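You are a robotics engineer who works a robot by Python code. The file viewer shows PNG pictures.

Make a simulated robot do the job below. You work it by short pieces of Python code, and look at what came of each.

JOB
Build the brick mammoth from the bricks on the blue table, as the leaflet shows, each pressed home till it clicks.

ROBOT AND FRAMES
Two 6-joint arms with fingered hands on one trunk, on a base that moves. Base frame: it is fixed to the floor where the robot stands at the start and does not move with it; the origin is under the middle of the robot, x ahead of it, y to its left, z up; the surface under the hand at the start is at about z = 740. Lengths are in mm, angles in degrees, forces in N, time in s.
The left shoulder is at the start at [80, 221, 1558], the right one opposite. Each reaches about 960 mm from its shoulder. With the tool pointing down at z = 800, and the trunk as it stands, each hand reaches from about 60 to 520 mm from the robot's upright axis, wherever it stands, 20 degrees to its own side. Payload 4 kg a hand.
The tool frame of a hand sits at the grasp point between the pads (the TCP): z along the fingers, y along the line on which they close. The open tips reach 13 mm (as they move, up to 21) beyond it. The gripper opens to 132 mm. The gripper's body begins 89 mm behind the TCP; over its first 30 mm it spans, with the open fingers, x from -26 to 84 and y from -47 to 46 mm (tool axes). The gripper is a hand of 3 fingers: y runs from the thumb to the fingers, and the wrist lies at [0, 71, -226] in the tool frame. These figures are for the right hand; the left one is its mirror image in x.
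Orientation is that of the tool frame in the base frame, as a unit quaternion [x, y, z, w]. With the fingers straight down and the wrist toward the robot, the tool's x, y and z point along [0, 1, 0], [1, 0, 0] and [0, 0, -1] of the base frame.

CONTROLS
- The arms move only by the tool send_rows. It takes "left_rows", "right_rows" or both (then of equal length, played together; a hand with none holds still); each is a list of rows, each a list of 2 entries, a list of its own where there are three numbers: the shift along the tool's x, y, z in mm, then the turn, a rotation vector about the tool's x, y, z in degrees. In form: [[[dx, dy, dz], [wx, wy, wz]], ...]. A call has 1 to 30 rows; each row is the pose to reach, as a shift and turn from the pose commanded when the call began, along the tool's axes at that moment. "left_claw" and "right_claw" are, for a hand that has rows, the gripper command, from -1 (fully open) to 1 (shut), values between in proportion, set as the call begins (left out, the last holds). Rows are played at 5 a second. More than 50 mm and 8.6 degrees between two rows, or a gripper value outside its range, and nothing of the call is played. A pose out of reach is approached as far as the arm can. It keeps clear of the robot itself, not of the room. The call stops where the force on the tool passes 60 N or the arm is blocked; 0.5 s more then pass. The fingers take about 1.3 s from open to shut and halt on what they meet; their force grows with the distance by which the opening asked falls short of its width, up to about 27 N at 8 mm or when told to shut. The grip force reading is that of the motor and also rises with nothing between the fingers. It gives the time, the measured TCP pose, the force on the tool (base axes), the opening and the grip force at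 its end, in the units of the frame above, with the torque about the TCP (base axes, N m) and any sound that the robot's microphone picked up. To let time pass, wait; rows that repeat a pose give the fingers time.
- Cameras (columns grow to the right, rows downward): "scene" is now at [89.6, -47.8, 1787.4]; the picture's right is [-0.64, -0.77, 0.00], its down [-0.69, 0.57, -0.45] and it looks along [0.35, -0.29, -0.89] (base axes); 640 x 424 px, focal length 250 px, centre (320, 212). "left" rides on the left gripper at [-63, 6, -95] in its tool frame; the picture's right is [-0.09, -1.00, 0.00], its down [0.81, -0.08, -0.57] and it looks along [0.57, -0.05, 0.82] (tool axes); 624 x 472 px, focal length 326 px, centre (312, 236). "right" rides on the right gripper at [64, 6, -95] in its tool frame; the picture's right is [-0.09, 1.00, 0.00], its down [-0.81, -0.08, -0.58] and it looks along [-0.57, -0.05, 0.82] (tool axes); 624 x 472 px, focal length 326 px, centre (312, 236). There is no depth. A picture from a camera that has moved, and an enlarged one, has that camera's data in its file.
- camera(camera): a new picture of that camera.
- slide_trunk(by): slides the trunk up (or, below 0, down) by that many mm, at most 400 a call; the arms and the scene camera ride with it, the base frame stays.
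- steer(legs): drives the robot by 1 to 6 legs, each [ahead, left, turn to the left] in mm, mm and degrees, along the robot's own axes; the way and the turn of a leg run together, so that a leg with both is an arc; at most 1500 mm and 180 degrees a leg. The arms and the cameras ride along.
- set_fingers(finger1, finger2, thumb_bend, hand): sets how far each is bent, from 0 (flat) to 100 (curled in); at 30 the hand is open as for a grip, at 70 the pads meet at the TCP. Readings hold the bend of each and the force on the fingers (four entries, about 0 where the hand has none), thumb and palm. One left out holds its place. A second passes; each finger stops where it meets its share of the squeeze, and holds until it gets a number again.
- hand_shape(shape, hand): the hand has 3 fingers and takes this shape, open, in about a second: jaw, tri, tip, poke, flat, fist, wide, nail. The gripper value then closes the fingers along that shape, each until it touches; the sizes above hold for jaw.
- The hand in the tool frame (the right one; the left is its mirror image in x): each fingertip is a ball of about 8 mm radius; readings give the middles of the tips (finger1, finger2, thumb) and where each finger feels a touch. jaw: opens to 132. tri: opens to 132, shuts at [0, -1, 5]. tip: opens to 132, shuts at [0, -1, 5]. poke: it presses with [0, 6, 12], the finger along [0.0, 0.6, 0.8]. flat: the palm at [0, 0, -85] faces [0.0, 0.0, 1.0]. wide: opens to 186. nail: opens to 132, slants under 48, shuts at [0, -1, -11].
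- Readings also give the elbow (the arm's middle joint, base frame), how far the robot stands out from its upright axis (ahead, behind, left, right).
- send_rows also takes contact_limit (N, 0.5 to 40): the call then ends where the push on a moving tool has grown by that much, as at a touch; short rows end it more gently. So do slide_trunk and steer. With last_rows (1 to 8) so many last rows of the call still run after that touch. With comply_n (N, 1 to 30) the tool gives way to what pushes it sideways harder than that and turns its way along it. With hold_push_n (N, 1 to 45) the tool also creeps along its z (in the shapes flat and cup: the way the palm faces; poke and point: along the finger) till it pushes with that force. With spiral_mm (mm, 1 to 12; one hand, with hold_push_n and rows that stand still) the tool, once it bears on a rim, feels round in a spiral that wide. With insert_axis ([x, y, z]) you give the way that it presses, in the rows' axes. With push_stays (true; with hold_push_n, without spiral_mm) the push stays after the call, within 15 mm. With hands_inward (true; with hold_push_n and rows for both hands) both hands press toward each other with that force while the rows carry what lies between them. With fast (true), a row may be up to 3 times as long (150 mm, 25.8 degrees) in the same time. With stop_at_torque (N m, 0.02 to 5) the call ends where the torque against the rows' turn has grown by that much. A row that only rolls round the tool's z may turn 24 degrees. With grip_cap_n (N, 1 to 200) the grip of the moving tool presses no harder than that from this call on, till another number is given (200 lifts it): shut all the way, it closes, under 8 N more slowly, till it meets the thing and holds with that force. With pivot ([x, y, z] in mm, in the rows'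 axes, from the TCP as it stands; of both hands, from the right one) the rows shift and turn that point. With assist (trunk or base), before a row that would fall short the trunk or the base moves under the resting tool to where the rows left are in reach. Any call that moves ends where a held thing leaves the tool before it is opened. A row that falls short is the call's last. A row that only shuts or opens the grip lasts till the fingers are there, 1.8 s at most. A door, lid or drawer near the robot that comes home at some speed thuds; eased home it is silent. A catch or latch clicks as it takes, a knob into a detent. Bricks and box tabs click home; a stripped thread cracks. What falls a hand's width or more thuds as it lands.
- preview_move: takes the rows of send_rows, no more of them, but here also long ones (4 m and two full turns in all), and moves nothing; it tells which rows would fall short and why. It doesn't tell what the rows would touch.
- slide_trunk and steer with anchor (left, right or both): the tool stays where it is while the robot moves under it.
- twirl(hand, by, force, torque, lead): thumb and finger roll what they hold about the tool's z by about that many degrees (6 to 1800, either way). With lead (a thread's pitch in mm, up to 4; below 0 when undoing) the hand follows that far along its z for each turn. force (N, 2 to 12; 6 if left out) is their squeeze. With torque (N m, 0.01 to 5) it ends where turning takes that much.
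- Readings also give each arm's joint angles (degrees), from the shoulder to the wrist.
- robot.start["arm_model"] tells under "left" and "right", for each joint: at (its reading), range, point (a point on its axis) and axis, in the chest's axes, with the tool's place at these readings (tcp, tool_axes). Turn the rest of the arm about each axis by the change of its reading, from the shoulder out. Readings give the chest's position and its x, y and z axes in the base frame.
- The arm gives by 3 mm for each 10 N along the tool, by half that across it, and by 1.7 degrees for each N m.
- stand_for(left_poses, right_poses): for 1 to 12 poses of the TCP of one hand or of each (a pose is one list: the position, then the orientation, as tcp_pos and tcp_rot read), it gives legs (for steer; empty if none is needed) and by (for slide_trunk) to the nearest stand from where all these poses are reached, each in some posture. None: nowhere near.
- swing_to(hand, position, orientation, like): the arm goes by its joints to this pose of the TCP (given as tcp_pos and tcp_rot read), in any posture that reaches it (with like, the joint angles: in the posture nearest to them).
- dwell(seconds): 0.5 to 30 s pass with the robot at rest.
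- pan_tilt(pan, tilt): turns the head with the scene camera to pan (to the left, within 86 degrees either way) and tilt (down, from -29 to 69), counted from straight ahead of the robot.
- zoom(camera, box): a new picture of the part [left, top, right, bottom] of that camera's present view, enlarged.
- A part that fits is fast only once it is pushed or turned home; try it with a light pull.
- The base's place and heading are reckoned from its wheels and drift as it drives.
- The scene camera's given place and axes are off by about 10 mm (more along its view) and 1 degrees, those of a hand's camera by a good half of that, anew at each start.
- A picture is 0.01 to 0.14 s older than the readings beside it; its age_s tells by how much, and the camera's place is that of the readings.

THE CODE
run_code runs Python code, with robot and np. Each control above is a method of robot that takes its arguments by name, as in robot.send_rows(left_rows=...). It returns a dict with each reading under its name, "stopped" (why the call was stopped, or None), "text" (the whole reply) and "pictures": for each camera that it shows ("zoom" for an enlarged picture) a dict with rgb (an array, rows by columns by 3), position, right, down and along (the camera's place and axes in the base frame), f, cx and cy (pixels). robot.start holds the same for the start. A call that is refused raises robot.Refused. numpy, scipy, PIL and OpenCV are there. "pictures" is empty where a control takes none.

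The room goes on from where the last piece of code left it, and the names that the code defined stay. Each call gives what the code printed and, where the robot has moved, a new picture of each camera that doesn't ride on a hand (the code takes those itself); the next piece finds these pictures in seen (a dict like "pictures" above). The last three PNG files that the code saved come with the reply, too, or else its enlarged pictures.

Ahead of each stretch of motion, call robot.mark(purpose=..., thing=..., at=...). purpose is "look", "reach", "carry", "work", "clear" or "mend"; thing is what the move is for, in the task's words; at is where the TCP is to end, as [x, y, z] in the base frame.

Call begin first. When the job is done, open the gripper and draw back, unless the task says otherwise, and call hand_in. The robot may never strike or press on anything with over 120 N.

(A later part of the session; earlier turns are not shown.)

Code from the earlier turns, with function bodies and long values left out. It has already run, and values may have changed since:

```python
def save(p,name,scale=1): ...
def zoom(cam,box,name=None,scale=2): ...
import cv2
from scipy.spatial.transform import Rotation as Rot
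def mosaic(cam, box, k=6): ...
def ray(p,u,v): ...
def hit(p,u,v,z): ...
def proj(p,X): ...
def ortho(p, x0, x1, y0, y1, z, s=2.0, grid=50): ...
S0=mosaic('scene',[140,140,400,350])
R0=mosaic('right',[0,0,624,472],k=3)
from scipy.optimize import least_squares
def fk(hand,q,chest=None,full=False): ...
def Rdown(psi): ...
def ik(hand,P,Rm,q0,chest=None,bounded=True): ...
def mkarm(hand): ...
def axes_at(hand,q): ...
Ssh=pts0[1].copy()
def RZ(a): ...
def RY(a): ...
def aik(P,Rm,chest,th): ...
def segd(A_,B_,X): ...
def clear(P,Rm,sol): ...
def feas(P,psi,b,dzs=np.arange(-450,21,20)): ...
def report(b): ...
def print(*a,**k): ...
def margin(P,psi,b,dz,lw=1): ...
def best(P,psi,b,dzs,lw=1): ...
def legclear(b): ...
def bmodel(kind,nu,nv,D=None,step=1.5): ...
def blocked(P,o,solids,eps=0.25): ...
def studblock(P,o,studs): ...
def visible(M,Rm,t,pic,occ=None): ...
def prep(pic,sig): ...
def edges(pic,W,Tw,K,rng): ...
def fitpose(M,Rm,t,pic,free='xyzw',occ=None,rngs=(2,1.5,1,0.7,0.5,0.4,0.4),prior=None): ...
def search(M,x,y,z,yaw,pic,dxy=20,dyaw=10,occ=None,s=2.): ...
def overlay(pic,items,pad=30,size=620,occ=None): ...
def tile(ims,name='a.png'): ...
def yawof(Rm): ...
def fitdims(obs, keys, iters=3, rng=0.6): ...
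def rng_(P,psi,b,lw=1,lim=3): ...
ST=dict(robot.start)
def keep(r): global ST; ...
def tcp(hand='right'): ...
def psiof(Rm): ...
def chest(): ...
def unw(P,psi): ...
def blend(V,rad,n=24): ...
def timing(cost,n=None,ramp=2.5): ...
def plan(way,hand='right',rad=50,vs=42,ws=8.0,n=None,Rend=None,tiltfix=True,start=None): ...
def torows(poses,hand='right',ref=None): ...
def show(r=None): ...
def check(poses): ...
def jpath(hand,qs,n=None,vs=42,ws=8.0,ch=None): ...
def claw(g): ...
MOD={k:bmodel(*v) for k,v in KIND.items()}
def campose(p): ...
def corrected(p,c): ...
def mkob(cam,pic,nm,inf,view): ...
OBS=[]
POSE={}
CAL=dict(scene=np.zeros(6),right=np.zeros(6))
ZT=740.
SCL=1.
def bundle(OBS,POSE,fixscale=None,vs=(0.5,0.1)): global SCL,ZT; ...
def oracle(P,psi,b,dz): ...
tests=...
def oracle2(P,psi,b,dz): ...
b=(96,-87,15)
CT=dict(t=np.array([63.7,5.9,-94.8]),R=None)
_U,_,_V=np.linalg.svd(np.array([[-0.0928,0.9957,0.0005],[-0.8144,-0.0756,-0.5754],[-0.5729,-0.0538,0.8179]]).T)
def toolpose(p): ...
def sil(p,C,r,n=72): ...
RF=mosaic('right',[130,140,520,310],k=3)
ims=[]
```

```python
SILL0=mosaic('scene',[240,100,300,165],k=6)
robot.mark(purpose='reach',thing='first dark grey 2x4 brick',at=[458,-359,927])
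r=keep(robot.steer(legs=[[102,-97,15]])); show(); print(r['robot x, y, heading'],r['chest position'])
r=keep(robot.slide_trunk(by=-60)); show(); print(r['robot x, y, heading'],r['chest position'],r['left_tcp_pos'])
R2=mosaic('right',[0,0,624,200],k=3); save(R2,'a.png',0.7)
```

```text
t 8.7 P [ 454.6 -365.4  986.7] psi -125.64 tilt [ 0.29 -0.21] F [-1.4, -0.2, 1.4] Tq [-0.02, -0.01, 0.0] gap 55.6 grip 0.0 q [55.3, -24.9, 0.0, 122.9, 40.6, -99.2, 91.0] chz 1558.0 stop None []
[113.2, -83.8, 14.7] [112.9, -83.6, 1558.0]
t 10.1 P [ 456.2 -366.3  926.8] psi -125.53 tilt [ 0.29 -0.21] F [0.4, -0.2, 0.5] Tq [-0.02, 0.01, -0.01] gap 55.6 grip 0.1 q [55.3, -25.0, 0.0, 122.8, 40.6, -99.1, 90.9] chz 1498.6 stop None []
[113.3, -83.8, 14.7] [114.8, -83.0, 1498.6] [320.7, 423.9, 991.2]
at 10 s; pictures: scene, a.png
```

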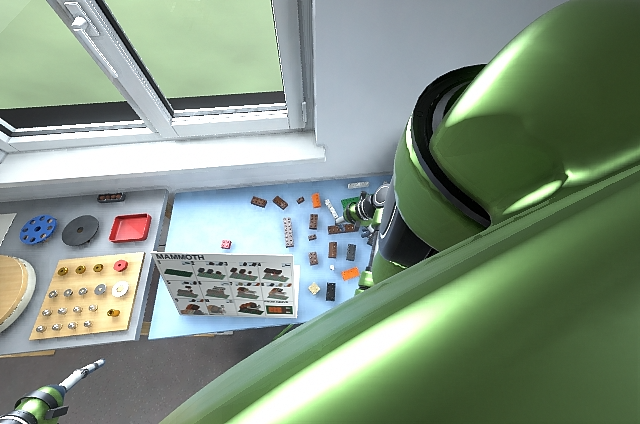

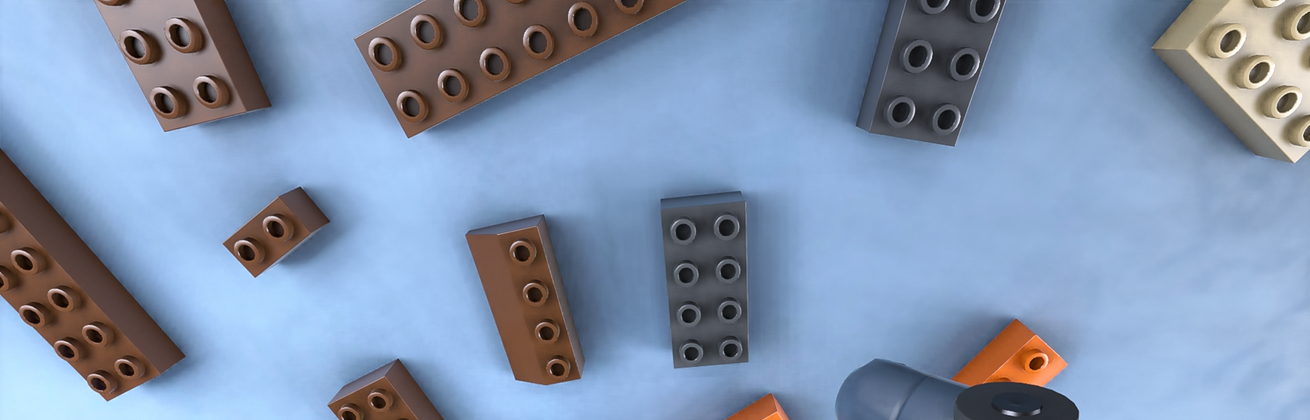

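```python
for o in OBS: o.setdefault('ep',0)
DRIFT=np.zeros(3)
def drifted(p,d):
    q=dict(p); Rz=RZ(d[2]); c=np.array([500,-400,0.]); q['position']=Rz@(np.array(p['position'])-c)+c+[d[0],d[1],0]
    for k in ('right','down','along'): q[k]=Rz@np.array(p[k])
    return q
def bundle(OBS,POSE,fixscale=None,vs=(0.4,0.08),quiet=False):
    global ZT,SCL,DRIFT
    names=sorted({o['nm'] for o in OBS}); views=sorted({o['view'] for o in OBS if o['view']!='S1'})
    x0=np.r_[CAL['scene'],CAL['right'],ZT-740,(SCL-1)*100,DRIFT,np.concatenate([POSE[n] for n in names]),np.zeros(6*len(views))]; nv=17+3*len(names)
    def f(x):
        r=[]; cache={}
        for o in OBS:
            if o['view'] not in cache:
                c=x[:6] if o['cam']=='scene' else x[6:12]
                if o['view'] in views: c=c+x[nv+6*views.index(o['view']):][:6]
                q=corrected(o['pic'],c); cache[o['view']]=drifted(q,x[14:17]) if o.get('ep',1)==0 else q
            q=dict(cache[o['view']]); q.update({k:o['pic'][k] for k in ('f','cx','cy')})
            p=x[17+3*names.index(o['nm']):][:3]; W=(1+x[13]/100)*o['P']@RZ(p[2]).T+[p[0],p[1],740+x[12]]
            r.append(((proj(q,W)-o['E'])*o['nr']).sum(1)/o['sc']*np.sqrt(o['w'])/(0.8 if o['cam']=='scene' else 0.4))
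        r+=[x[:3]/10,x[3:6]/1,x[6:9]/4,x[9:12]/.5,[x[12]/6],[(x[13]-(fixscale or 0))/(1e-3 if fixscale is not None else 1.)],x[14:17]/[10,10,1.5],x[nv:]/np.tile([vs[0]]*3+[vs[1]]*3,len(views)),(x[17:nv]-x0[17:nv])*1e-3]
        return np.concatenate(r)
    s=least_squares(f,x0,method='lm'); x=s.x; sd=np.sqrt(np.diag(np.linalg.inv(s.jac.T@s.jac)))
    CAL['scene']=x[:6];CAL['right']=x[6:12];ZT=740+x[12];SCL=1+x[13]/100;DRIFT=x[14:17]
    for i,n in enumerate(names): POSE[n]=x[17+3*i:][:3]
    print('scene',x[:6],'\nright',x[6:12],sd[6:12],'\nZT %.2f +-%.2f pitch %.3f +-%.3f'%(ZT,sd[12],16*SCL,sd[13]*.16),'drift',DRIFT,'cost %.1f'%s.cost)
    if not quiet: print(dict(zip(views,x[nv:].reshape(-1,6).round(2).tolist())))
def see(pic,cam,names,view,dxy=8,dyaw=3,occ=None,add=True):
    q=corrected(pic,CAL[cam]); its=[]
    for nm in names:
        x,y,h=POSE[nm]; rd=nm[0]=='r'
        Rm,t=search(MOD[nm],x,y,ZT,h,q,dxy=dxy,dyaw=0 if rd else dyaw,s=2. if cam=='right' else 1.5)
        Rm,t,inf=fitpose(MOD[nm],Rm,t,q,free='xyz' if rd and cam=='right' else 'xy' if rd else 'xyzw',occ=occ,**({} if cam=='right' else dict(rngs=(2.5,2,1.5,1.2,1.2))))
        print(nm,t,round(yawof(Rm),2),'d',(np.r_[t[:2],yawof(Rm)]-POSE[nm]).round(1),inf['inl'],inf['rms']); its.append((MOD[nm],Rm,t))
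        if add: OBS.append(mkob(cam,q,nm,inf,view))
    return q,its
q2,its=see(R2,'right',['greyA','sb','b12B','b28A','greyB','b24A'],'R2')
S2=mosaic('scene',[215,135,365,305],k=6)
qs2,its2=see(S2,'scene',['b24C','b24B','b12A','oA','b28B','b24A','b12B','b23','t22','black','oB'],'S2',dxy=10)
bundle(OBS,POSE)
tile([SILL0['rgb'],S2['rgb'][:390,450:900]])
```

```text
greyA [ 433.05 -366.62  737.11] -35.79 d [-0.6 -2.3 -0.3] 0.69 0.096
sb [ 474.34 -304.7   737.57] 60.55 d [-0.6 -2.9 -0. ] 0.7 0.109
b12B [ 558.19 -253.06  736.72] 81.24 d [-1.2 -3.4  0.1] 0.67 0.089
b28A [ 537.89 -386.56  737.71] 71.06 d [-1.6 -2.9 -0.2] 0.66 0.083
greyB [ 448.35 -477.79  737.5 ] -49.12 d [-1.1 -1.7 -0.1] 0.72 0.074
b24A [ 620.38 -288.43  738.21] -29.64 d [-2. -4.  0.] 0.75 0.093
b24C [ 809.63 -105.89  741.3 ] 45.71 d [-4.9 -1.6 -0.1] 0.72 0.1
b24B [ 765.39 -190.43  741.66] 24.9 d [-5.1 -1.  -0. ] 0.74 0.097
b12A [ 738.49 -276.51  741.06] 98.89 d [-4.9 -0.5 -0.1] 0.61 0.094
oA [ 707.07 -337.87  741.81] 73.27 d [-5.2 -0.  -0.2] 0.62 0.108
b28B [ 619.72 -169.45  743.11] -16.78 d [-4.9 -0.7 -0.2] 0.43 0.112
b24A [ 618.   -284.57  741.61] -29.77 d [-4.4 -0.1 -0.1] 0.67 0.107
b12B [ 552.92 -248.91  748.43] 80.97 d [-6.5  0.8 -0.1] 0.66 0.1
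b23 [ 471.67 -215.38  746.1 ] -15.14 d [-4.6  0.4 -0.2] 0.54 0.116
t22 [ 364.33 -169.21  750.66] 17.45 d [-4.3  0.5 -0.2] 0.72 0.093
black [ 328.32 -221.    743.72] -30.46 d [-3.   0.6 -0.2] 0.66 0.113
oB [ 355.9  -319.72  743.27] 173.76 d [-3.3  1.2 -0.1] 0.57 0.103
scene [ 9.41  7.53 12.45  0.36  0.24  0.24] 
right [-4.56 -1.95 -6.01  0.43  0.02  0.22] [0.69 1.92 2.62 0.07 0.24 0.34] 
ZT 736.72 +-3.51 pitch 16.067 +-0.084 drift [-1.26 -1.58 -0.18] cost 162.5
{'R1': [0.0, -0.2, -0.14, 0.06, -0.04, 0.06], 'R2': [-0.03, 0.34, -0.11, -0.05, 0.02, -0.02], 'R5': [-0.02, -0.15, 0.18, 0.01, 0.03, -0.04], 'S2': [0.08, -0.06, 0.33, 0.04, 0.04, 0.01]}
at 10 s; pictures: a.png
```

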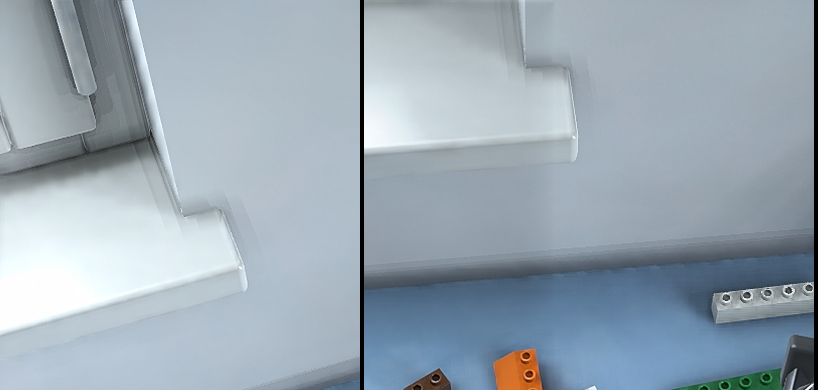

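```python
def tri(ps,uvs):
    A_=np.zeros((3,3)); b_=np.zeros(3)
    for p,uv in zip(ps,uvs):
        d=ray(p,*uv); M=np.eye(3)-np.outer(d,d); A_+=M; b_+=M@p['position']
    return np.linalg.solve(A_,b_)
qa=drifted(corrected(SILL0,CAL['scene']),DRIFT); qb=corrected(S2,CAL['scene'])
nW=np.array([np.cos(np.radians(-19.9)),np.sin(np.radians(-19.9)),0])
for a,b_ in (((183,215),(612,67)),((222,209),(655,67)),((243,264),(661,135)),((246,291),(663,162))):
    X=tri([qa,qb],[a,b_]); print(X.round(),'n',(nW@X).round())
print('table back',[ (hit(qb,*uv,ZT).round(),(nW@hit(qb,*uv,ZT)).round()) for uv in ((452,288),(896,254))])
q0_=drifted(corrected(S0,CAL['scene']),DRIFT)
br=hit(q0_,885,897,ZT+1); bl=hit(q0_,230,1052,ZT+1); e=(bl-br)/np.linalg.norm(bl-br); d=ray(q0_,786,538); o=q0_['position']; tr=o+d*((br-o)@e)/(d@e); print(br,bl,tr)
print({k:v.round(1).tolist() for k,v in POSE.items()})
save(S2,'a.png')
```

```text
[ 815. -396.  965.] n 901.0
[ 814. -427.  952.] n 911.0
[ 752. -401.  964.] n 844.0
[ 755. -403.  932.] n 848.0
table back [(array([ 853., -273.,  737.]), (895.0)), (array([ 732., -602.,  737.]), (893.0))]
[302.35 -72.79 737.72] [495.08 304.83 737.72] [ 439.5  -142.78  997.27]
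{'greyA': [432.4, -366.0, -35.7], 'greyB': [447.7, -477.6, -49.1], 's22': [445.5, -595.6, 76.1], 'b24A': [620.6, -287.0, -29.8], 'b24B': [768.4, -192.8, 24.8], 'b24C': [812.5, -108.1, 45.7], 'b12A': [741.2, -279.0, 98.9], 'b12B': [557.8, -252.2, 81.2], 'b28A': [537.7, -385.8, 71.1], 'b28B': [623.0, -171.7, -16.8], 'b23': [475.1, -218.0, -15.1], 'wA': [640.2, -383.0, -0.1], 'wB': [700.2, -552.6, 72.4], 't22': [368.0, -171.8, 17.5], 'black': [330.5, -223.4, -30.5], 'oA': [710.1, -340.6, 73.2], 'oB': [358.1, -322.5, 173.7], 'oC': [307.2, -428.8, -167.0], 'sb': [473.7, -303.7, 60.5], 'rA': [410.2, -269.1, -1.2], 'rB': [656.2, -668.6, -0.3], 'plate': [599.2, -527.0, -102.9], 't24': [365.4, -558.8, 16.6]}
at 10 s; pictures: a.png
```

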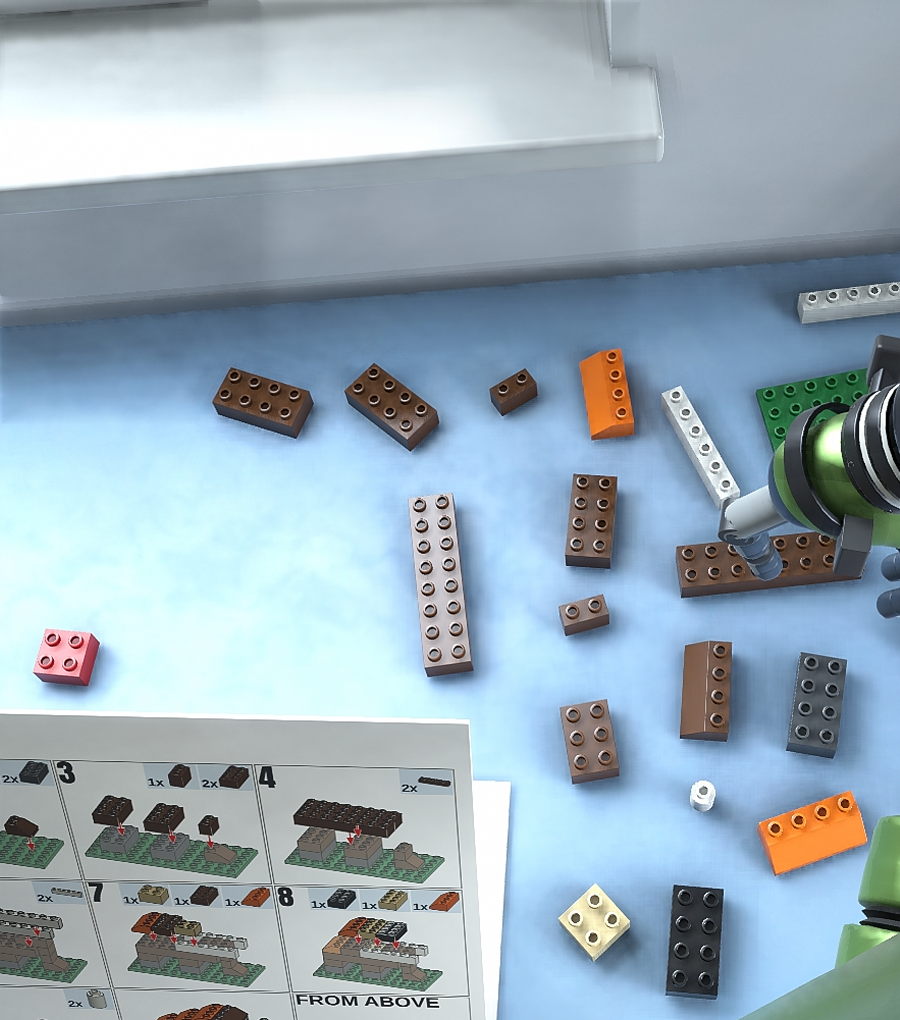

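```python
WALL=903
lbr=np.array([302,-73,738.]); lbl=np.array([495,305,738.]); ltr=np.array([440,-143,1000.])
LEAF=np.array([lbr+(lbl-lbr)*a+(ltr-lbr)*b for a in np.linspace(0,1,24) for b in np.linspace(0,1,20)])
SILL=np.array([[752,-403,z]+np.array([0.34,0.94,0])*s+nW*d for z in (928,948,968) for s in np.arange(-5,600,15) for d in (-3,25)])
def clear(P,Rm,sol):
    q,E,W,S=sol; P=np.asarray(P,float)
    caps=[(S,E,60),(E,E+.4*(W-E),80),(E,W,45),(W,W+[0,0,1e-3],62),(W,P+Rm@[0,0,-140],45),(P+Rm@[0,0,-140],P+Rm@[0,0,-90],47),(P+Rm@[0,0,-125],P+Rm@[66,6,-97],24),(P+Rm@[0,45,-30],P+Rm@[0,-45,-30],26)]
    cl=min(segd(a,b,LEAF)-r for a,b,r in caps)
    cw=min(min(WALL-nW@a-r,WALL-nW@b-r,segd(a,b,SILL)-r) for a,b,r in caps)
    return cl,cw
CUR=None; CTS=[]
def now():
    global CUR,PIC
    PIC=robot.camera(camera='right')['pictures']['right']; CUR=toolpose(PIC)
    o,Rc=campose(PIC); Pt,Rt=tcp(); CTS.append((Rt.T@(o-Pt),Rt.T@Rc)); return CUR
def run(poses,**k):
    r=keep(robot.send_rows(right_rows=torows(poses,ref=CUR),**k)); now(); show()
    print('   miss',(CUR[0]-poses[-1][0]).round(2),np.degrees(Rot.from_matrix(CUR[1]@poses[-1][1].T).as_rotvec()).round(2)); return r
def pv(poses):
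    check(poses); print(robot.preview_move(right_rows=torows(poses,ref=CUR))['text'].split('\n')[0][:260])
now(); print(CUR[0],tcp()[0])
x,y,h=POSE['greyA']; psi=unw([x,y,756],h-90)
ps=plan([(x,y,830,psi),(x,y,ZT+19.5,psi)],start=CUR,vs=30); pv(ps)
robot.mark(purpose='reach',thing='first dark grey 2x4 brick',at=[x,y,ZT+19.5])
run(ps)
R3=mosaic('right',[0,0,624,472],k=2); save(R3,'a.png',0.7)
q3,its=see(R3,'right',['greyA'],'R3',dxy=4,dyaw=1.5)
```

```text
[ 456.32 -365.79  925.98] [ 456.2 -366.3  926.8]
8 rows; q min [ 56. -25.   0.  91.  40. -98.  70.] max [ 59. -21.   0. 121.  41. -80.  90.] leaf,wall [166. 224.] max tilt 0
every row is in reach
t 12.4 P [ 431.5 -366.2  771.1] psi -126.11 tilt [-0.97 -1.85] F [-4.7, 1.9, 41.7] Tq [-1.1, 0.88, -0.13] gap 55.8 grip 0.1 q [57.7, -22.8, 0.0, 94.7, 38.4, -80.0, 73.1] chz 1498.7 stop None ["right joints allow a turn about the tool's z of: [20.0, -200.0]"]
   miss [-1.63 -0.27 14.58] [-1.88  0.86 -0.3 ]
greyA [ 434.49 -369.35  736.9 ] -37.44 d [ 2.1 -3.3 -1.7] 0.14 0.11
at 12 s; pictures: scene, a.png
```

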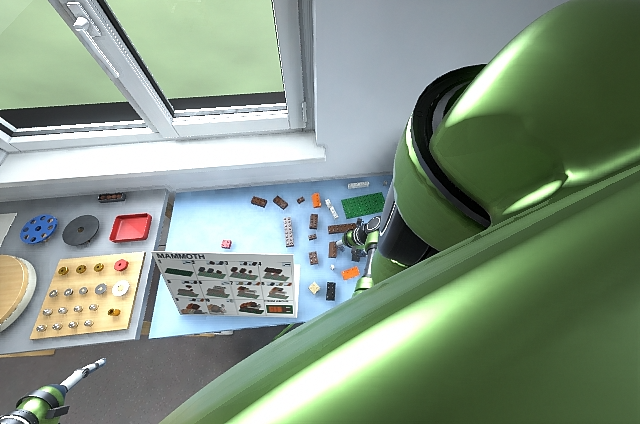

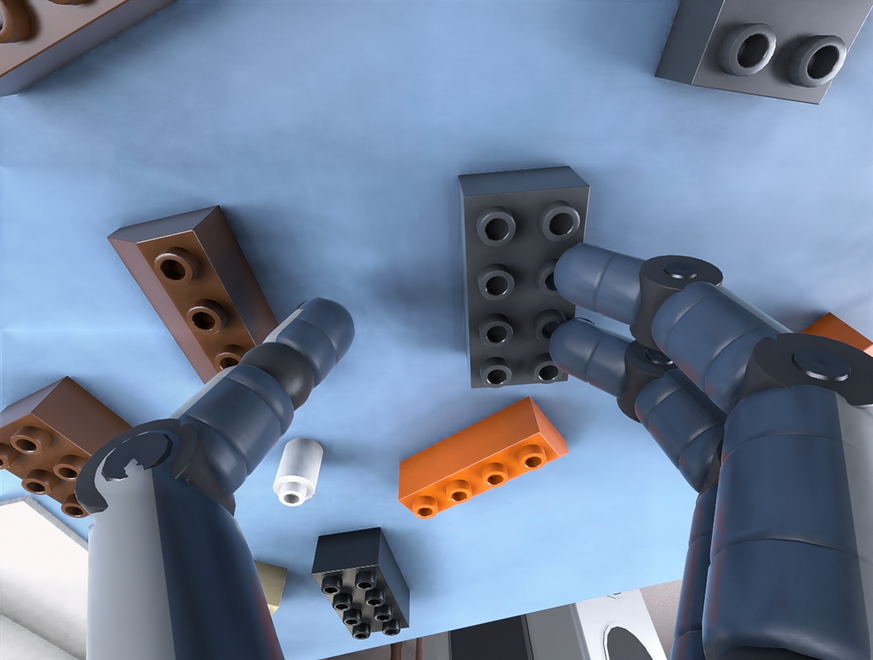

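```python
OBS.pop()
q3,its=see(R3,'right',['greyA','sb','oB','rA','black','greyB'],'R3',dxy=28,dyaw=9,add=False)
S3=mosaic('scene',[300,190,390,300],k=6)
print(ST['text'])
tile([overlay(q3,its,size=800),S3['rgb']])
```

```text
greyA [ 418.22 -382.64  738.71] -37.37 d [-14.1 -16.6  -1.6] 0.7 0.071
sb [ 472.7  -303.7   738.57] 60.66 d [-1.   0.   0.1] 0.51 0.061
oB [ 357.23 -322.36  738.43] 173.73 d [-0.9  0.1  0.1] 0.6 0.085
rA [ 411.9  -273.38  741.74] -1.25 d [ 1.7 -4.3  0. ] 0.65 0.075
black [ 329.51 -223.11  738.25] -30.47 d [-1.   0.3 -0. ] 0.67 0.132
greyB [ 447.38 -476.55  739.55] -49.25 d [-0.3  1.1 -0.1] 0.8 0.093
t: 12.4
left_tcp_pos: [318.3, 426.2, 988.1]
left_tcp_rot: [-0.568, 0.823, -0.002, 0.001]
left_ft_force: [0.1, -0.6, 0.1]
left_wrist_torque: [0.02, -0.01, -0.01]
left_finger_gap: 131.9
left_gripper_force: 0.0
left_shape: jaw
left_bend: [30.0, 30.0, 30.0]
left_finger forces: [0.0, 0.0, 0.0, 0.0, 0.0, 0.0]
left_fingertips: [[-11.3, 73.4, 4.7], [12.1, 74.5, 4.4], [-0.3, -74.3, 4.3]]
left_joint angles: [54.0, -7.3, 0.0, 119.2, 42.1, -106.2, 105.1]
left_elbow: [129.9, 138.1, 1121.4]
right_tcp_pos: [431.5, -366.2, 771.1]
right_tcp_rot: [0.951, -0.31, -0.003, 0.018]
right_ft_force: [-4.7, 1.9, 41.7]
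right_wrist_torque: [-1.1, 0.88, -0.13]
right_finger_gap: 55.8
right_gripper_force: 0.1
right_shape: jaw
right_bend: [55.0, 55.0, 53.0]
right_finger forces: [20.9, 19.7, 0.0, 0.1, 0.1, 0.0]
right_fingertips: [[11.6, 34.3, 2.6], [-12.7, 34.1, 3.9], [-0.4, -36.8, 4.3]]
right_touch: [[9.9, 33.1, 9.9], [-11.2, 32.4, 10.1], -]
right_joint angles: [57.7, -22.8, 0.0, 94.7, 38.4, -80.0, 73.1]
right_elbow: [164.4, -204.1, 1139.6]
right joints allow a turn about the tool's z of: [20.0, -200.0]
trunk travel left (down, up): [-751.0, 89.0]
robot x, y, heading: [113.1, -83.8, 14.7]
stands out: [402.0, 290.0, 550.0, 450.0]
chest position: [111.7, -81.2, 1498.7]
chest axes: [[0.9683, 0.2498, 0.0009], [-0.2498, 0.9683, -0.0028], [-0.0016, 0.0025, 1.0]]
head pan, tilt: [-39.7, 63.1]
at 12 s; pictures: a.png
```

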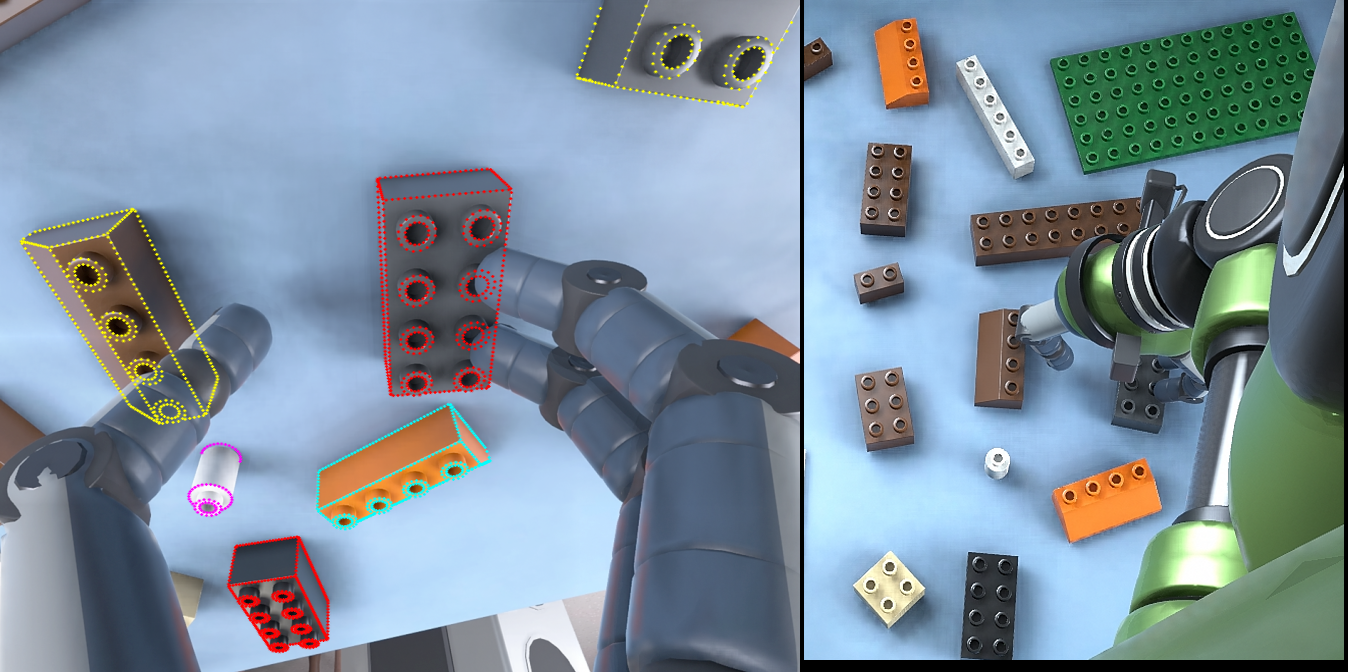

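```python
def run(poses,ref=None,quiet=False,**k):
    r=keep(robot.send_rows(right_rows=torows(poses,ref=ref or CUR),**k)); now(); show()
    print('   at',CUR[0].round(2),'miss',(CUR[0]-poses[-1][0]).round(2),np.degrees(Rot.from_matrix(CUR[1]@poses[-1][1].T).as_rotvec()).round(2)); return r
def show(r=None):
    r=r or ST; Rm=Rot.from_quat(r['right_tcp_rot']).as_matrix()
    extra=[l for l in r['text'].split('\n') if not l.startswith(('left','right_','right joints','t:','trunk','robot x','stands','chest','head'))]
    print('t',r['t'],'psi %.1f'%psiof(Rm),'F',r['right_ft_force'],'Tq',r['right_wrist_torque'],'gap',r['right_finger_gap'],'grip',r['right_gripper_force'],'q',[round(v) for v in r['right_joint angles']],'chz',r['chest position'][2],'stop',r['stopped'],extra or '')
POSE['greyA']=np.array([419.0,-382.8,-37.3]); OBS=[o for o in OBS if o['nm']!='greyA']
CMD=ps[-1]; x,y,h=POSE['greyA']; psi=h-90
ps=plan([(CMD[0][0],CMD[0][1],788,None),(x,y,788,psi)],start=CMD,vs=10,rad=8)
robot.mark(purpose='mend',thing='first dark grey 2x4 brick',at=[x,y,788])
run(ps,ref=CMD)
R3=mosaic('right',[100,80,520,380],k=2.5)
q3,its=see(R3,'right',['greyA','sb','oB'],'R3',dxy=6,dyaw=3)
tile([overlay(q3,its,size=700)])
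```

```text
t 14.4 psi -127.1 F [-0.8, -0.5, 0.8] Tq [0.02, 0.0, 0.01] gap 56.2 grip 0.1 q [65, -24, 0, 99, 39, -87, 70] chz 1498.8 stop None 
   at [ 418.09 -381.15  788.64] miss [-0.91  1.65  0.64] [-0.08  0.01  0.01]
greyA [ 418.9  -382.    737.61] -37.62 d [-0.1  0.8 -0.3] 0.88 0.061
sb [ 473.06 -304.13  737.62] 60.5 d [-0.6 -0.4 -0. ] 0.7 0.07
oB [ 357.58 -322.34  737.12] 173.54 d [-0.5  0.1 -0.1] 0.63 0.096
at 14 s; pictures: scene, a.png
```

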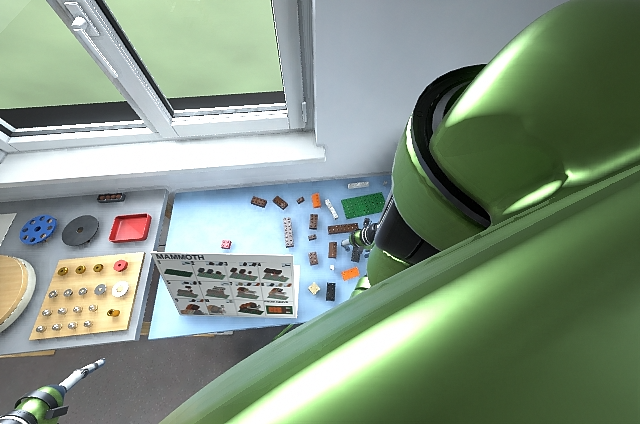

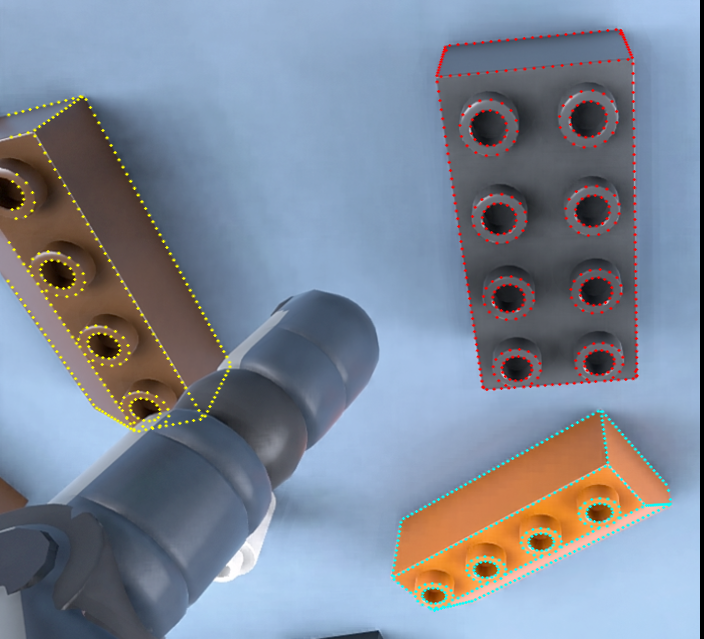

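```python
ZT=737.5
def line(P1,R1,n,start=None):
    P,Rm=start or CUR; rv=Rot.from_matrix(R1@Rm.T).as_rotvec()
    return [(P+(np.asarray(P1,float)-P)*k/n,Rot.from_rotvec(rv*k/n).as_matrix()@Rm) for k in range(1,n+1)]
def descend(P1,R1,step=5,lat=2,**k):
    P,Rm=CUR; P1=np.asarray(P1,float); n=max(2,int(np.ceil(abs(P1[2]-P[2])/step))); ps=line(P1,R1,n); lt=line(P1,R1,min(lat,n))
    ps=[(np.r_[lt[min(i,len(lt)-1)][0][:2],p[2]],lt[min(i,len(lt)-1)][1]) for i,(p,r) in enumerate(ps)]
    return run(ps,**k)
def hold(n=1,**k):
    r=keep(robot.send_rows(right_rows=[[[0,0,0],[0,0,0]]]*n,**k)); now(); show(); print('   at',CUR[0].round(2),'tips',r['right_fingertips'],'ff',r['right_finger forces'],r.get('right_touch')); return r
Rm,t=its[0][1:]
robot.mark(purpose='reach',thing='first dark grey 2x4 brick',at=[t[0],t[1],ZT+19])
r=descend([t[0],t[1],ZT+19],Rdown(yawof(Rm)-90),contact_limit=6)
if r['stopped'] is None:
    hold(right_claw=1)
R4=mosaic('right',[208,120,416,320],k=3)
q4=corrected(R4,CAL['right'])
Rm,t=search(MOD['greyA'],t[0],t[1],ZT,yawof(Rm),q4,dxy=5,dyaw=3); Rm,t,inf=fitpose(MOD['greyA'],Rm,t,q4,free='xyzabw')
P,Rt=CUR; print('in hand',Rt.T@(t-P),(Rt.T@Rm).round(3),inf['inl'],inf['rms'],t)
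tile([overlay(q4,[(MOD['greyA'],Rm,t)],size=700,pad=100)])
```

```text
t 16.3 psi -127.7 F [0.4, 0.3, 0.3] Tq [0.03, -0.03, 0.0] gap 56.2 grip 0.0 q [66, -22, 0, 91, 39, -83, 67] chz 1498.8 stop None 
   at [ 417.87 -381.25  756.19] miss [-1.04  0.75 -0.31] [-0.06  0.16  0.01]
t 18.1 psi -127.7 F [1.2, 0.7, -0.9] Tq [-0.01, -0.02, 0.03] gap 28.5 grip 27.0 q [66, -22, 0, 91, 39, -83, 67] chz 1498.8 stop None 
   at [ 417.74 -381.17  755.89] tips [[12.0, 21.9, 4.7], [-12.2, 22.3, 5.1], [-0.1, -20.7, 3.1]] ff [12.8, 12.4, 0.0, 0.0, 25.2, 0.0] [[11.1, 16.8, 5.6], [-11.7, 17.6, 4.8], [0.0, -15.4, 3.4]]
in hand [ 0.67  0.59 17.06] [[ 1.   -0.   -0.01]
 [-0.   -1.    0.05]
 [-0.01 -0.05 -1.  ]] 0.88 0.056 [ 417.86 -382.07  738.83]
at 18 s; pictures: scene, a.png
```

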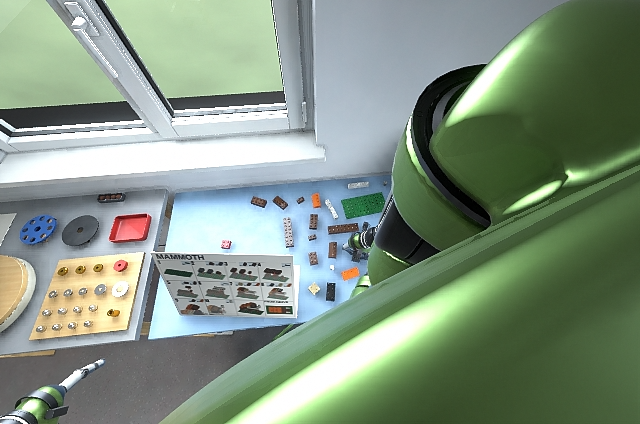

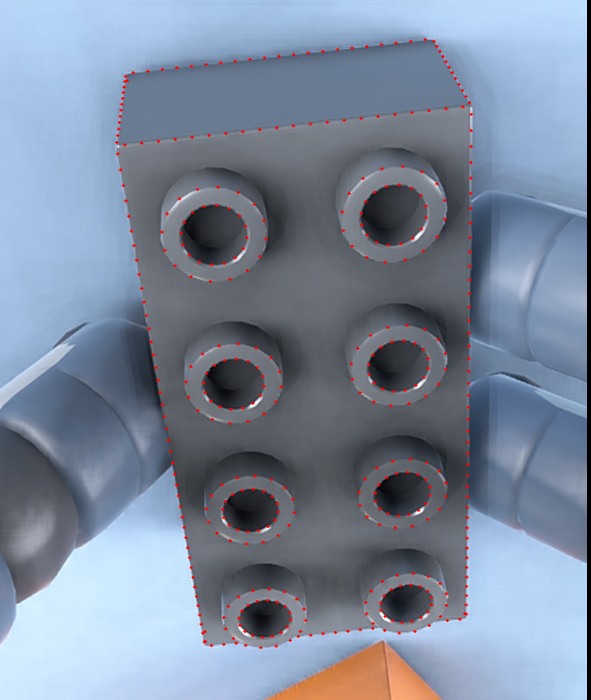

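```python
import inspect
def plan(way,rad=45,vs=42,ws=8.0,Rend=None,start=None,v0=6,v1=6,kk=0.7):
    from scipy.spatial.transform import Slerp
    P,Rm=start or CUR; p0=unw(P,psiof(Rm))
    way=[[*w[:3],p0 if w[3] is None else w[3]] for w in way]
    D=blend([[*P,p0]]+way,rad); dl=np.linalg.norm(np.diff(D[:,:3],axis=0),axis=1); sl_=np.r_[0,np.cumsum(dl)]; sm=(sl_[1:]+sl_[:-1])/2
    ve=np.minimum(vs,np.minimum(v0+kk*sm,v1+kk*(sl_[-1]-sm)))
    seg=np.r_[0,np.cumsum(np.maximum(dl/ve,np.abs(np.diff(D[:,3]))/ws)+1e-9)]
    fr=np.clip((seg/seg[-1]-.15)/.7,0,1); e0=Rot.from_matrix(Rdown(p0).T@Rm).as_rotvec(); e1=np.zeros(3) if Rend is None else Rot.from_matrix(Rdown(D[-1,3]).T@Rend).as_rotvec()
    Rs=[Rdown(d[3])@Rot.from_rotvec(e0*(1-f)+e1*f).as_matrix() for d,f in zip(D,fr)]
    c,th=chest(); S=c+RZ(th)@Ssh; need=np.zeros(len(D)); axs=[]
    for i,(d,r) in enumerate(zip(D,Rs)):
        a=d[:3]-S; a[2]=0; a/=np.linalg.norm(a); ax=np.cross(a,[0,0,1.]); axs.append(ax)
        for tau in range(0,45):
            s=aik(d[:3],Rot.from_rotvec(ax*np.radians(tau)).as_matrix()@r,c,th)
            if s is not None and s[0][5]>-112 and s[0][3]>20: need[i]=tau; break
    if need.max()>0:
        tau=np.array([(need*np.exp(-((seg-s_)/4)**2)).max() for s_ in seg]); tau*=np.clip(seg/2.,0,1)*np.clip((seg[-1]-seg)/2.,0,1)
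        Rs=[Rot.from_rotvec(ax*np.radians(t_)).as_matrix()@r for ax,t_,r in zip(axs,tau,Rs)]
    RR=Rot.from_matrix(np.array(Rs)); ang=np.degrees((RR[1:]*RR[:-1].inv()).magnitude())
    cost=np.r_[0,np.cumsum(np.maximum(dl/ve,ang/ws)+1e-9)]; n=int(np.ceil(cost[-1]))
    u=np.interp(np.arange(1,n+1)/n*cost[-1],cost,np.arange(len(D))).clip(0,len(D)-1); sl=Slerp(np.arange(len(D)),RR)
    return [(np.array([np.interp(x,np.arange(len(D)),D[:,k]) for k in range(3)]),sl(x).as_matrix()) for x in u]
DES=dict(greyA=(-64,0,0,90),greyB=(0,0,0,90),s22=(64,0,0,0),b24B=(-64,0,1,90),b24C=(0,0,1,90),b12A=(56,0,1,90),b28A=(-16,-16,2,0),b28B=(-16,16,2,0),b12B=(56,0,2,90),
 b23=(40,0,3,0),wA=(32,-24,3,0),wB=(32,24,3,0),t22=(0,0,3,0),b24A=(-32,0,3,90),oB=(-64,0,3,180),oC=(-32,0,4,180),t24=(0,0,4,90),black=(32,0,4,90),oA=(0,0,5,180),sb=(32,0,5,0),rA=(72,-24,4,0),rB=(72,24,4,0))
PLATE=(RZ(POSE['plate'][2]),np.array([*POSE['plate'][:2],ZT])); BUILT=[]
def seat(nm,flip=0,plate=None):
    Rp,tp=plate or PLATE; X,Y,L,a=DES[nm]; return Rp@RZ(a+flip),tp+Rp@np.array([X,Y,6.4+19.2*L])
def toolfor(nm,up,flip=0):
    Rb,tb=seat(nm,flip); Rh,th_=HELD; Rt=Rb@Rh.T; return tb+Rb[:,2]*up-Rt@th_,Rt
HELD=(Rt.T@Rm,Rt.T@(t-P))
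P1,R1_=toolfor('greyA',16); psi=unw(P1,psiof(R1_)); print(P1,psi)
ps=plan([(*CUR[0][:2],830,None),(*P1[:2],830,psi),(*P1,psi)],Rend=R1_); pv(ps)
```

```text
[ 613.25 -463.07  776.91] -102.93034832488485
11 rows; q min [ 49. -24.   0.  60.  34. -97.  63.] max [ 65.  12.   0. 103.  39. -83.  77.] leaf,wall [170.  79.] max tilt 3
every row is in reach
at 18 s; pictures: scene
```

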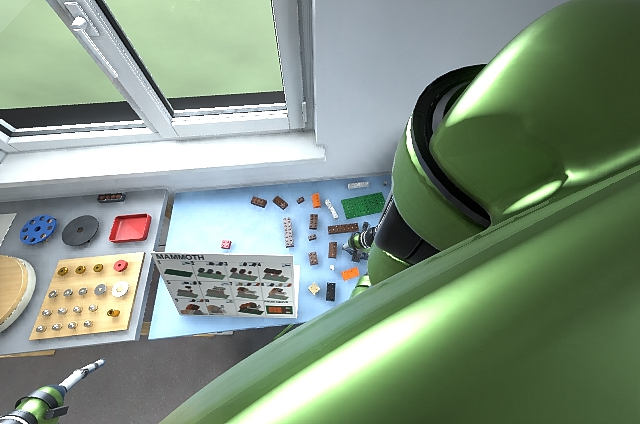

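```python
def xsol(M,Rm,t): return [(N@Rm.T,c+(N@Rm.T)@t) for N,c in M['solids']]
def structure(names=None):
    names=BUILT if names is None else names; I=(np.eye(3),np.zeros(3))
    parts=[(MOD['plate'],*I)]+[(MOD[n],*seat(n,0,I)) for n in names]
    M=dict(P=np.vstack([m['P']@r.T+t for m,r,t in parts]),T=np.vstack([m['T']@r.T for m,r,t in parts]),K=np.concatenate([m['K'] for m,r,t in parts]),
           solids=sum([xsol(*p) for p in parts],[]),a=96,b=48,h=6.4)
    st=np.vstack([m['studs']@r.T+t for m,r,t in parts]); cov=np.zeros(len(st),bool)
    for N,c in M['solids']: cov|=(((st+[0,0,2])@N.T)<c).all(1)
    M['studs']=st[~cov]; return M
def fingerocc(W,o,pose=None):
    P,Rt=pose or CUR; Wl=(W-P)@Rt; ol=Rt.T@(o-P); out=np.zeros(len(W),bool); d=Wl-ol; L=np.linalg.norm(d,axis=1); d=d/L[:,None]
    for tp in np.array(ST['right_fingertips']):
        s=1 if tp[1]>0 else -1; ky=min(abs(tp[1])+24,max(abs(tp[1])+4,62))
        chain=[(tp,9.8),(np.array([tp[0],s*ky,tp[2]-26]),13.5),(np.array([tp[0]*1.2,s*(ky+4),-60]),15),(np.array([tp[0],s*38,-95]),16)]
        for (a,ra),(b,rb) in zip(chain[:-1],chain[1:]):
            for f in np.linspace(0,1,8):
                c=a+(b-a)*f-ol; tt=d@c; out|=(np.linalg.norm(c-tt[:,None]*d,axis=1)<ra+(rb-ra)*f)&(tt<L)
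    return out
def mkocc(extra=()):
    def occ(W,o):
        out=fingerocc(W,o)
        for M,Rm,t in extra:
            out|=blocked(W,o,xsol(M,Rm,t),eps=-1.0)|studblock(W,o,M['studs']@Rm.T+t)
        return out
    return occ
NV=[10]
def measure(nm=None,k=2.5,box=(62,0,562,378),wide=False,size=800,free='xyzabw'):
    """fit held brick and structure in one picture"""
    global HELD,PLATE,Q
    Q=corrected(mosaic('right',list(box),k=k),CAL['right']); P,Rt=CUR; ex=[]; its=[]
    if nm:
        Rm,t=Rt@HELD[0],P+Rt@HELD[1]
        Rm,t,inf=fitpose(MOD[nm],Rm,t,Q,free='xyzab' if nm[0]=='r' else 'xyzabw',occ=mkocc(),rngs=(2.5,2,1.5,1,0.7,0.5,0.4,0.4)); HELD=(Rt.T@Rm,Rt.T@(t-P)); ex=[(MOD[nm],Rm,t)]
        print('held',HELD[1].round(2),'tilt',(HELD[0][:2,2]*57.3).round(2),'yaw %.2f'%yawof(HELD[0]),inf['inl'],inf['rms'],inf['n'])
    M=structure(); occ=mkocc(ex)
    Rp,tp,inf=fitpose(M,*PLATE,Q,free='xyzw',occ=occ,rngs=(3,3,2.5,2,1.5,1) if wide else (2,1.5,1))
    Rp,tp,inf=fitpose(M,Rp,tp,Q,free=free,occ=occ,rngs=(.7,.5,.4,.4))
    print('plate',tp.round(2),'d',(tp-PLATE[1]).round(2),'yaw %.2f'%yawof(Rp),'tilt',(Rp[:2,2]*57.3).round(2),inf['inl'],inf['rms'],inf['n']); PLATE=(Rp,tp); measure.inf=inf
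    if nm:
        Rs,ts=seat(nm); e=Rot.from_matrix(Rp.T@Rm@Rs.T@Rp).as_euler('xyz',degrees=True); e[2]=(e[2]+90)%180-90
        print('brick vs seat (plate axes)',(Rp.T@(t-ts)).round(2),'ang',e.round(2))
    im=Q['rgb'].copy(); s=size/im.shape[1]; im=cv2.resize(im,None,fx=s,fy=s,interpolation=cv2.INTER_AREA); im=(255*(im/255.)**0.8).astype(np.uint8)
    for (m,r_,t_),oc,col in [((M,Rp,tp),occ,(255,0,0))]+[(e_,mkocc(),(255,255,0)) for e_ in ex]:
        v=visible(m,r_,t_,Q,oc)
        for p_ in proj(Q,m['P'][v]@r_.T+t_)*s-.5: cv2.circle(im,(int(p_[0]*16),int(p_[1]*16)),11,col,-1,cv2.LINE_AA,4)
    tile([im])
robot.mark(purpose='carry',thing='first dark grey 2x4 brick',at=list(P1))
run(ps); measure('greyA',wide=True,size=1000)
```

```text
t 21.2 psi -103.0 F [0.1, 0.5, 0.4] Tq [0.0, -0.02, 0.0] gap 28.5 grip 26.7 q [49, 12, 0, 62, 35, -90, 63] chz 1498.2 stop None 
   at [ 615.49 -462.24  777.44] miss [2.23 0.83 0.53] [ 0.43 -0.25 -0.06]
held [ 0.95  0.52 16.88] tilt [-0.62  2.58] yaw -0.06 0.81 0.073 421
plate [ 599.04 -524.2   738.99] d [-0.18  2.79  1.49] yaw -102.83 tilt [-0.02  0.09] 0.81 0.072 833
brick vs seat (plate axes) [ 1.18  3.19 15.29] ang [ 0.4   0.31 -0.09]
at 21 s; pictures: scene, a.png
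```

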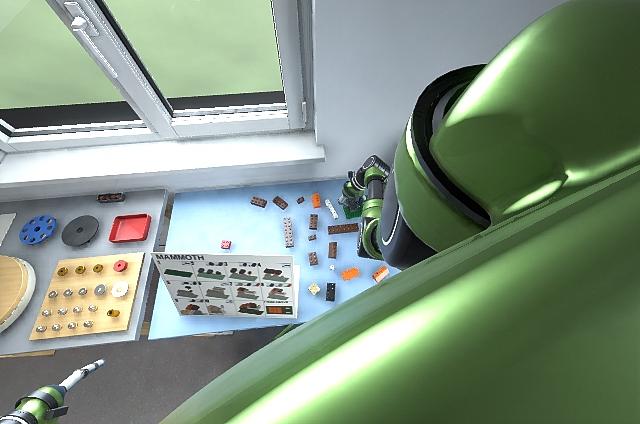

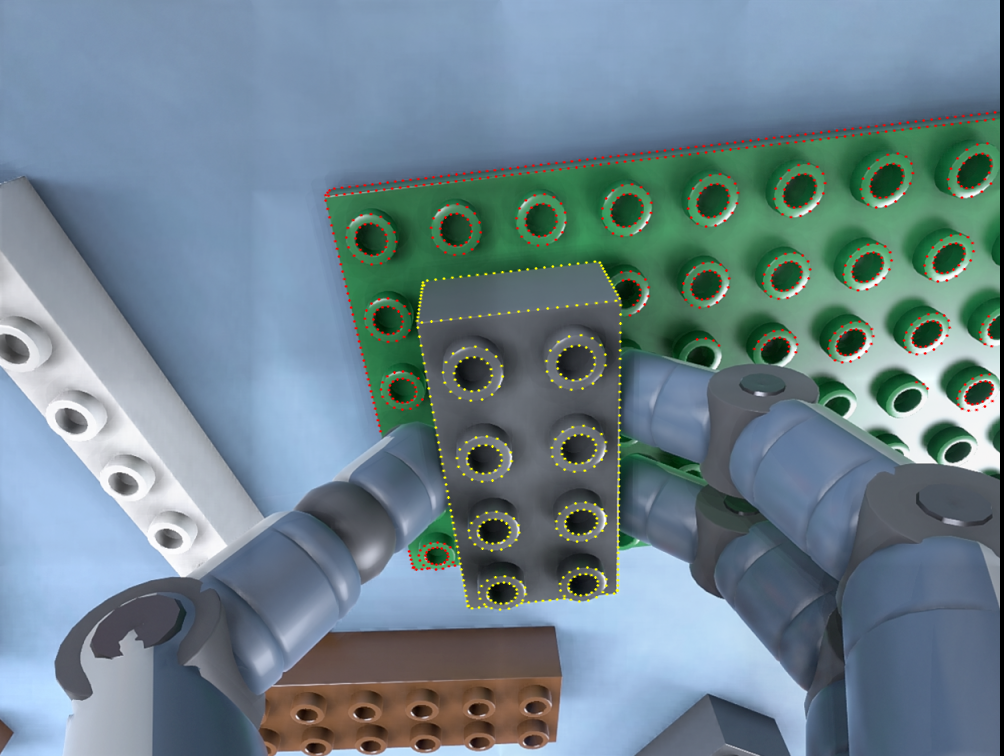

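```python
P1,R1_=toolfor('greyA',6.0)
run(line(P1,R1_,3)); measure('greyA',size=500)
```

```text
t 22.3 psi -103.0 F [0.2, -0.6, 0.0] Tq [0.02, -0.01, 0.0] gap 28.5 grip 27.1 q [49, 12, 0, 60, 34, -88, 63] chz 1498.2 stop None 
   at [ 612.73 -463.57  768.47] miss [-0.05 -3.24  0.32] [-0.06  0.18 -0.1 ]
held [ 1.12  0.54 16.71] tilt [-0.68  2.56] yaw -0.06 0.82 0.063 421
plate [ 598.97 -526.06  738.12] d [-0.07 -1.86 -0.86] yaw -102.87 tilt [-0.07  0.06] 0.81 0.074 796
brick vs seat (plate axes) [1.37 0.42 7.31] ang [-0.16 -0.15 -0.06]
at 22 s; pictures: scene, a.png
```

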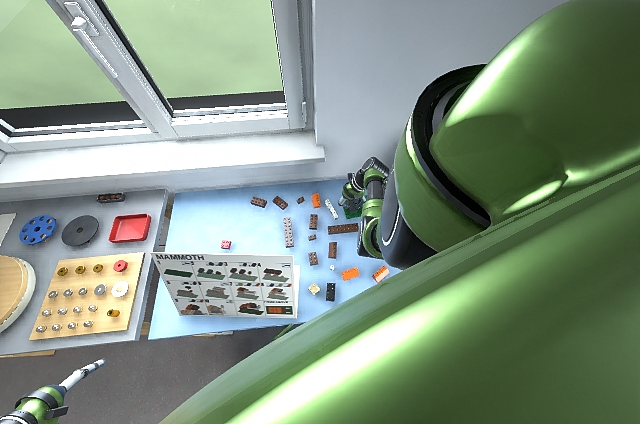

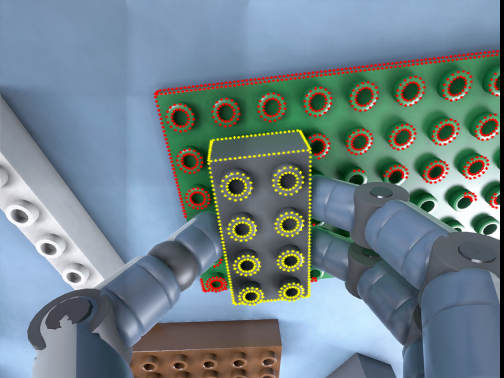

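```python
P1,R1_=toolfor('greyA',5.0)
run(line(P1,R1_,2)); measure('greyA',size=500); print(ST['right_tcp_pos'],ST['right_joint angles'])
```

```text
t 23.0 psi -103.1 F [0.7, -0.8, -0.3] Tq [0.0, -0.02, -0.01] gap 28.5 grip 26.4 q [49, 12, 0, 60, 34, -88, 62] chz 1498.2 stop None 
   at [ 610.56 -461.4   765.66] miss [-2.02  0.78 -0.5 ] [-0.28  0.04 -0.02]
held [ 1.11  0.53 16.72] tilt [-0.66  2.56] yaw -0.07 0.86 0.073 421
plate [ 597.93 -524.95  737.79] d [-1.04  1.11 -0.33] yaw -102.83 tilt [-0.09  0.14] 0.82 0.075 775
brick vs seat (plate axes) [ 0.63 -0.84  4.92] ang [-0.02 -0.22 -0.04]
[612.1, -460.8, 765.8] [48.9, 12.0, 0.0, 59.6, 34.1, -87.9, 62.4]
at 23 s; pictures: scene, a.png
```

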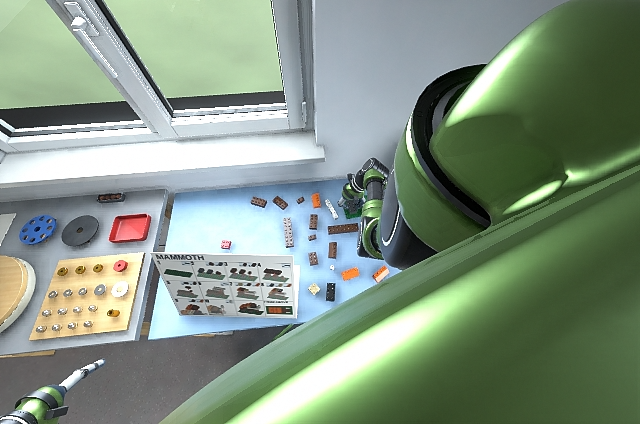

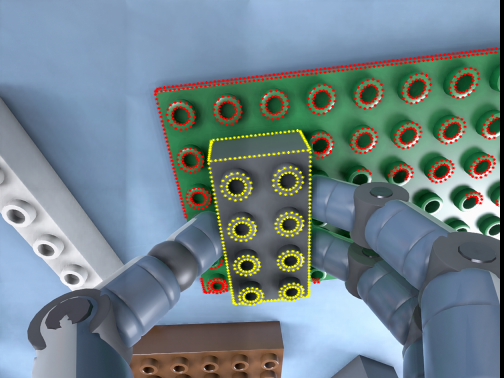

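```python
robot.mark(purpose='work',thing='press the first dark grey brick home',at=list(toolfor('greyA',0)[0]))
ax=(CUR[1].T@-PLATE[0][:,2]).round(4).tolist()
r=hold(5,hold_push_n=25,spiral_mm=2.5,insert_axis=ax); measure('greyA',size=700)
```

```text
t 40.1 psi -103.1 F [-0.1, -0.5, 1.5] Tq [0.0, 0.0, 0.0] gap 28.7 grip 26.7 q [49, 12, 0, 60, 34, -88, 62] chz 1498.1 stop None ['the right tool went since the first touch: [-0.6, 1.9, 0.4]']
   at [ 610.61 -458.71  765.67] tips [[11.8, 21.2, 4.2], [-12.3, 20.7, 4.2], [0.1, -22.3, 3.1]] ff [13.1, 13.2, 0.0, 0.1, 26.6, 0.0] [[11.1, 15.3, 4.1], [-11.5, 16.3, 4.0], [0.4, -16.5, 3.2]]
held [ 1.05  0.19 16.64] tilt [-0.32  0.39] yaw -0.02 0.81 0.071 420
plate [ 597.19 -523.71  738.14] d [-0.73  1.24  0.34] yaw -103.02 tilt [0.19 0.08] 0.31 0.087 769
brick vs seat (plate axes) [-1.3  -0.7   4.65] ang [-0.   -2.34  0.02]
at 40 s; pictures: scene, a.png
```

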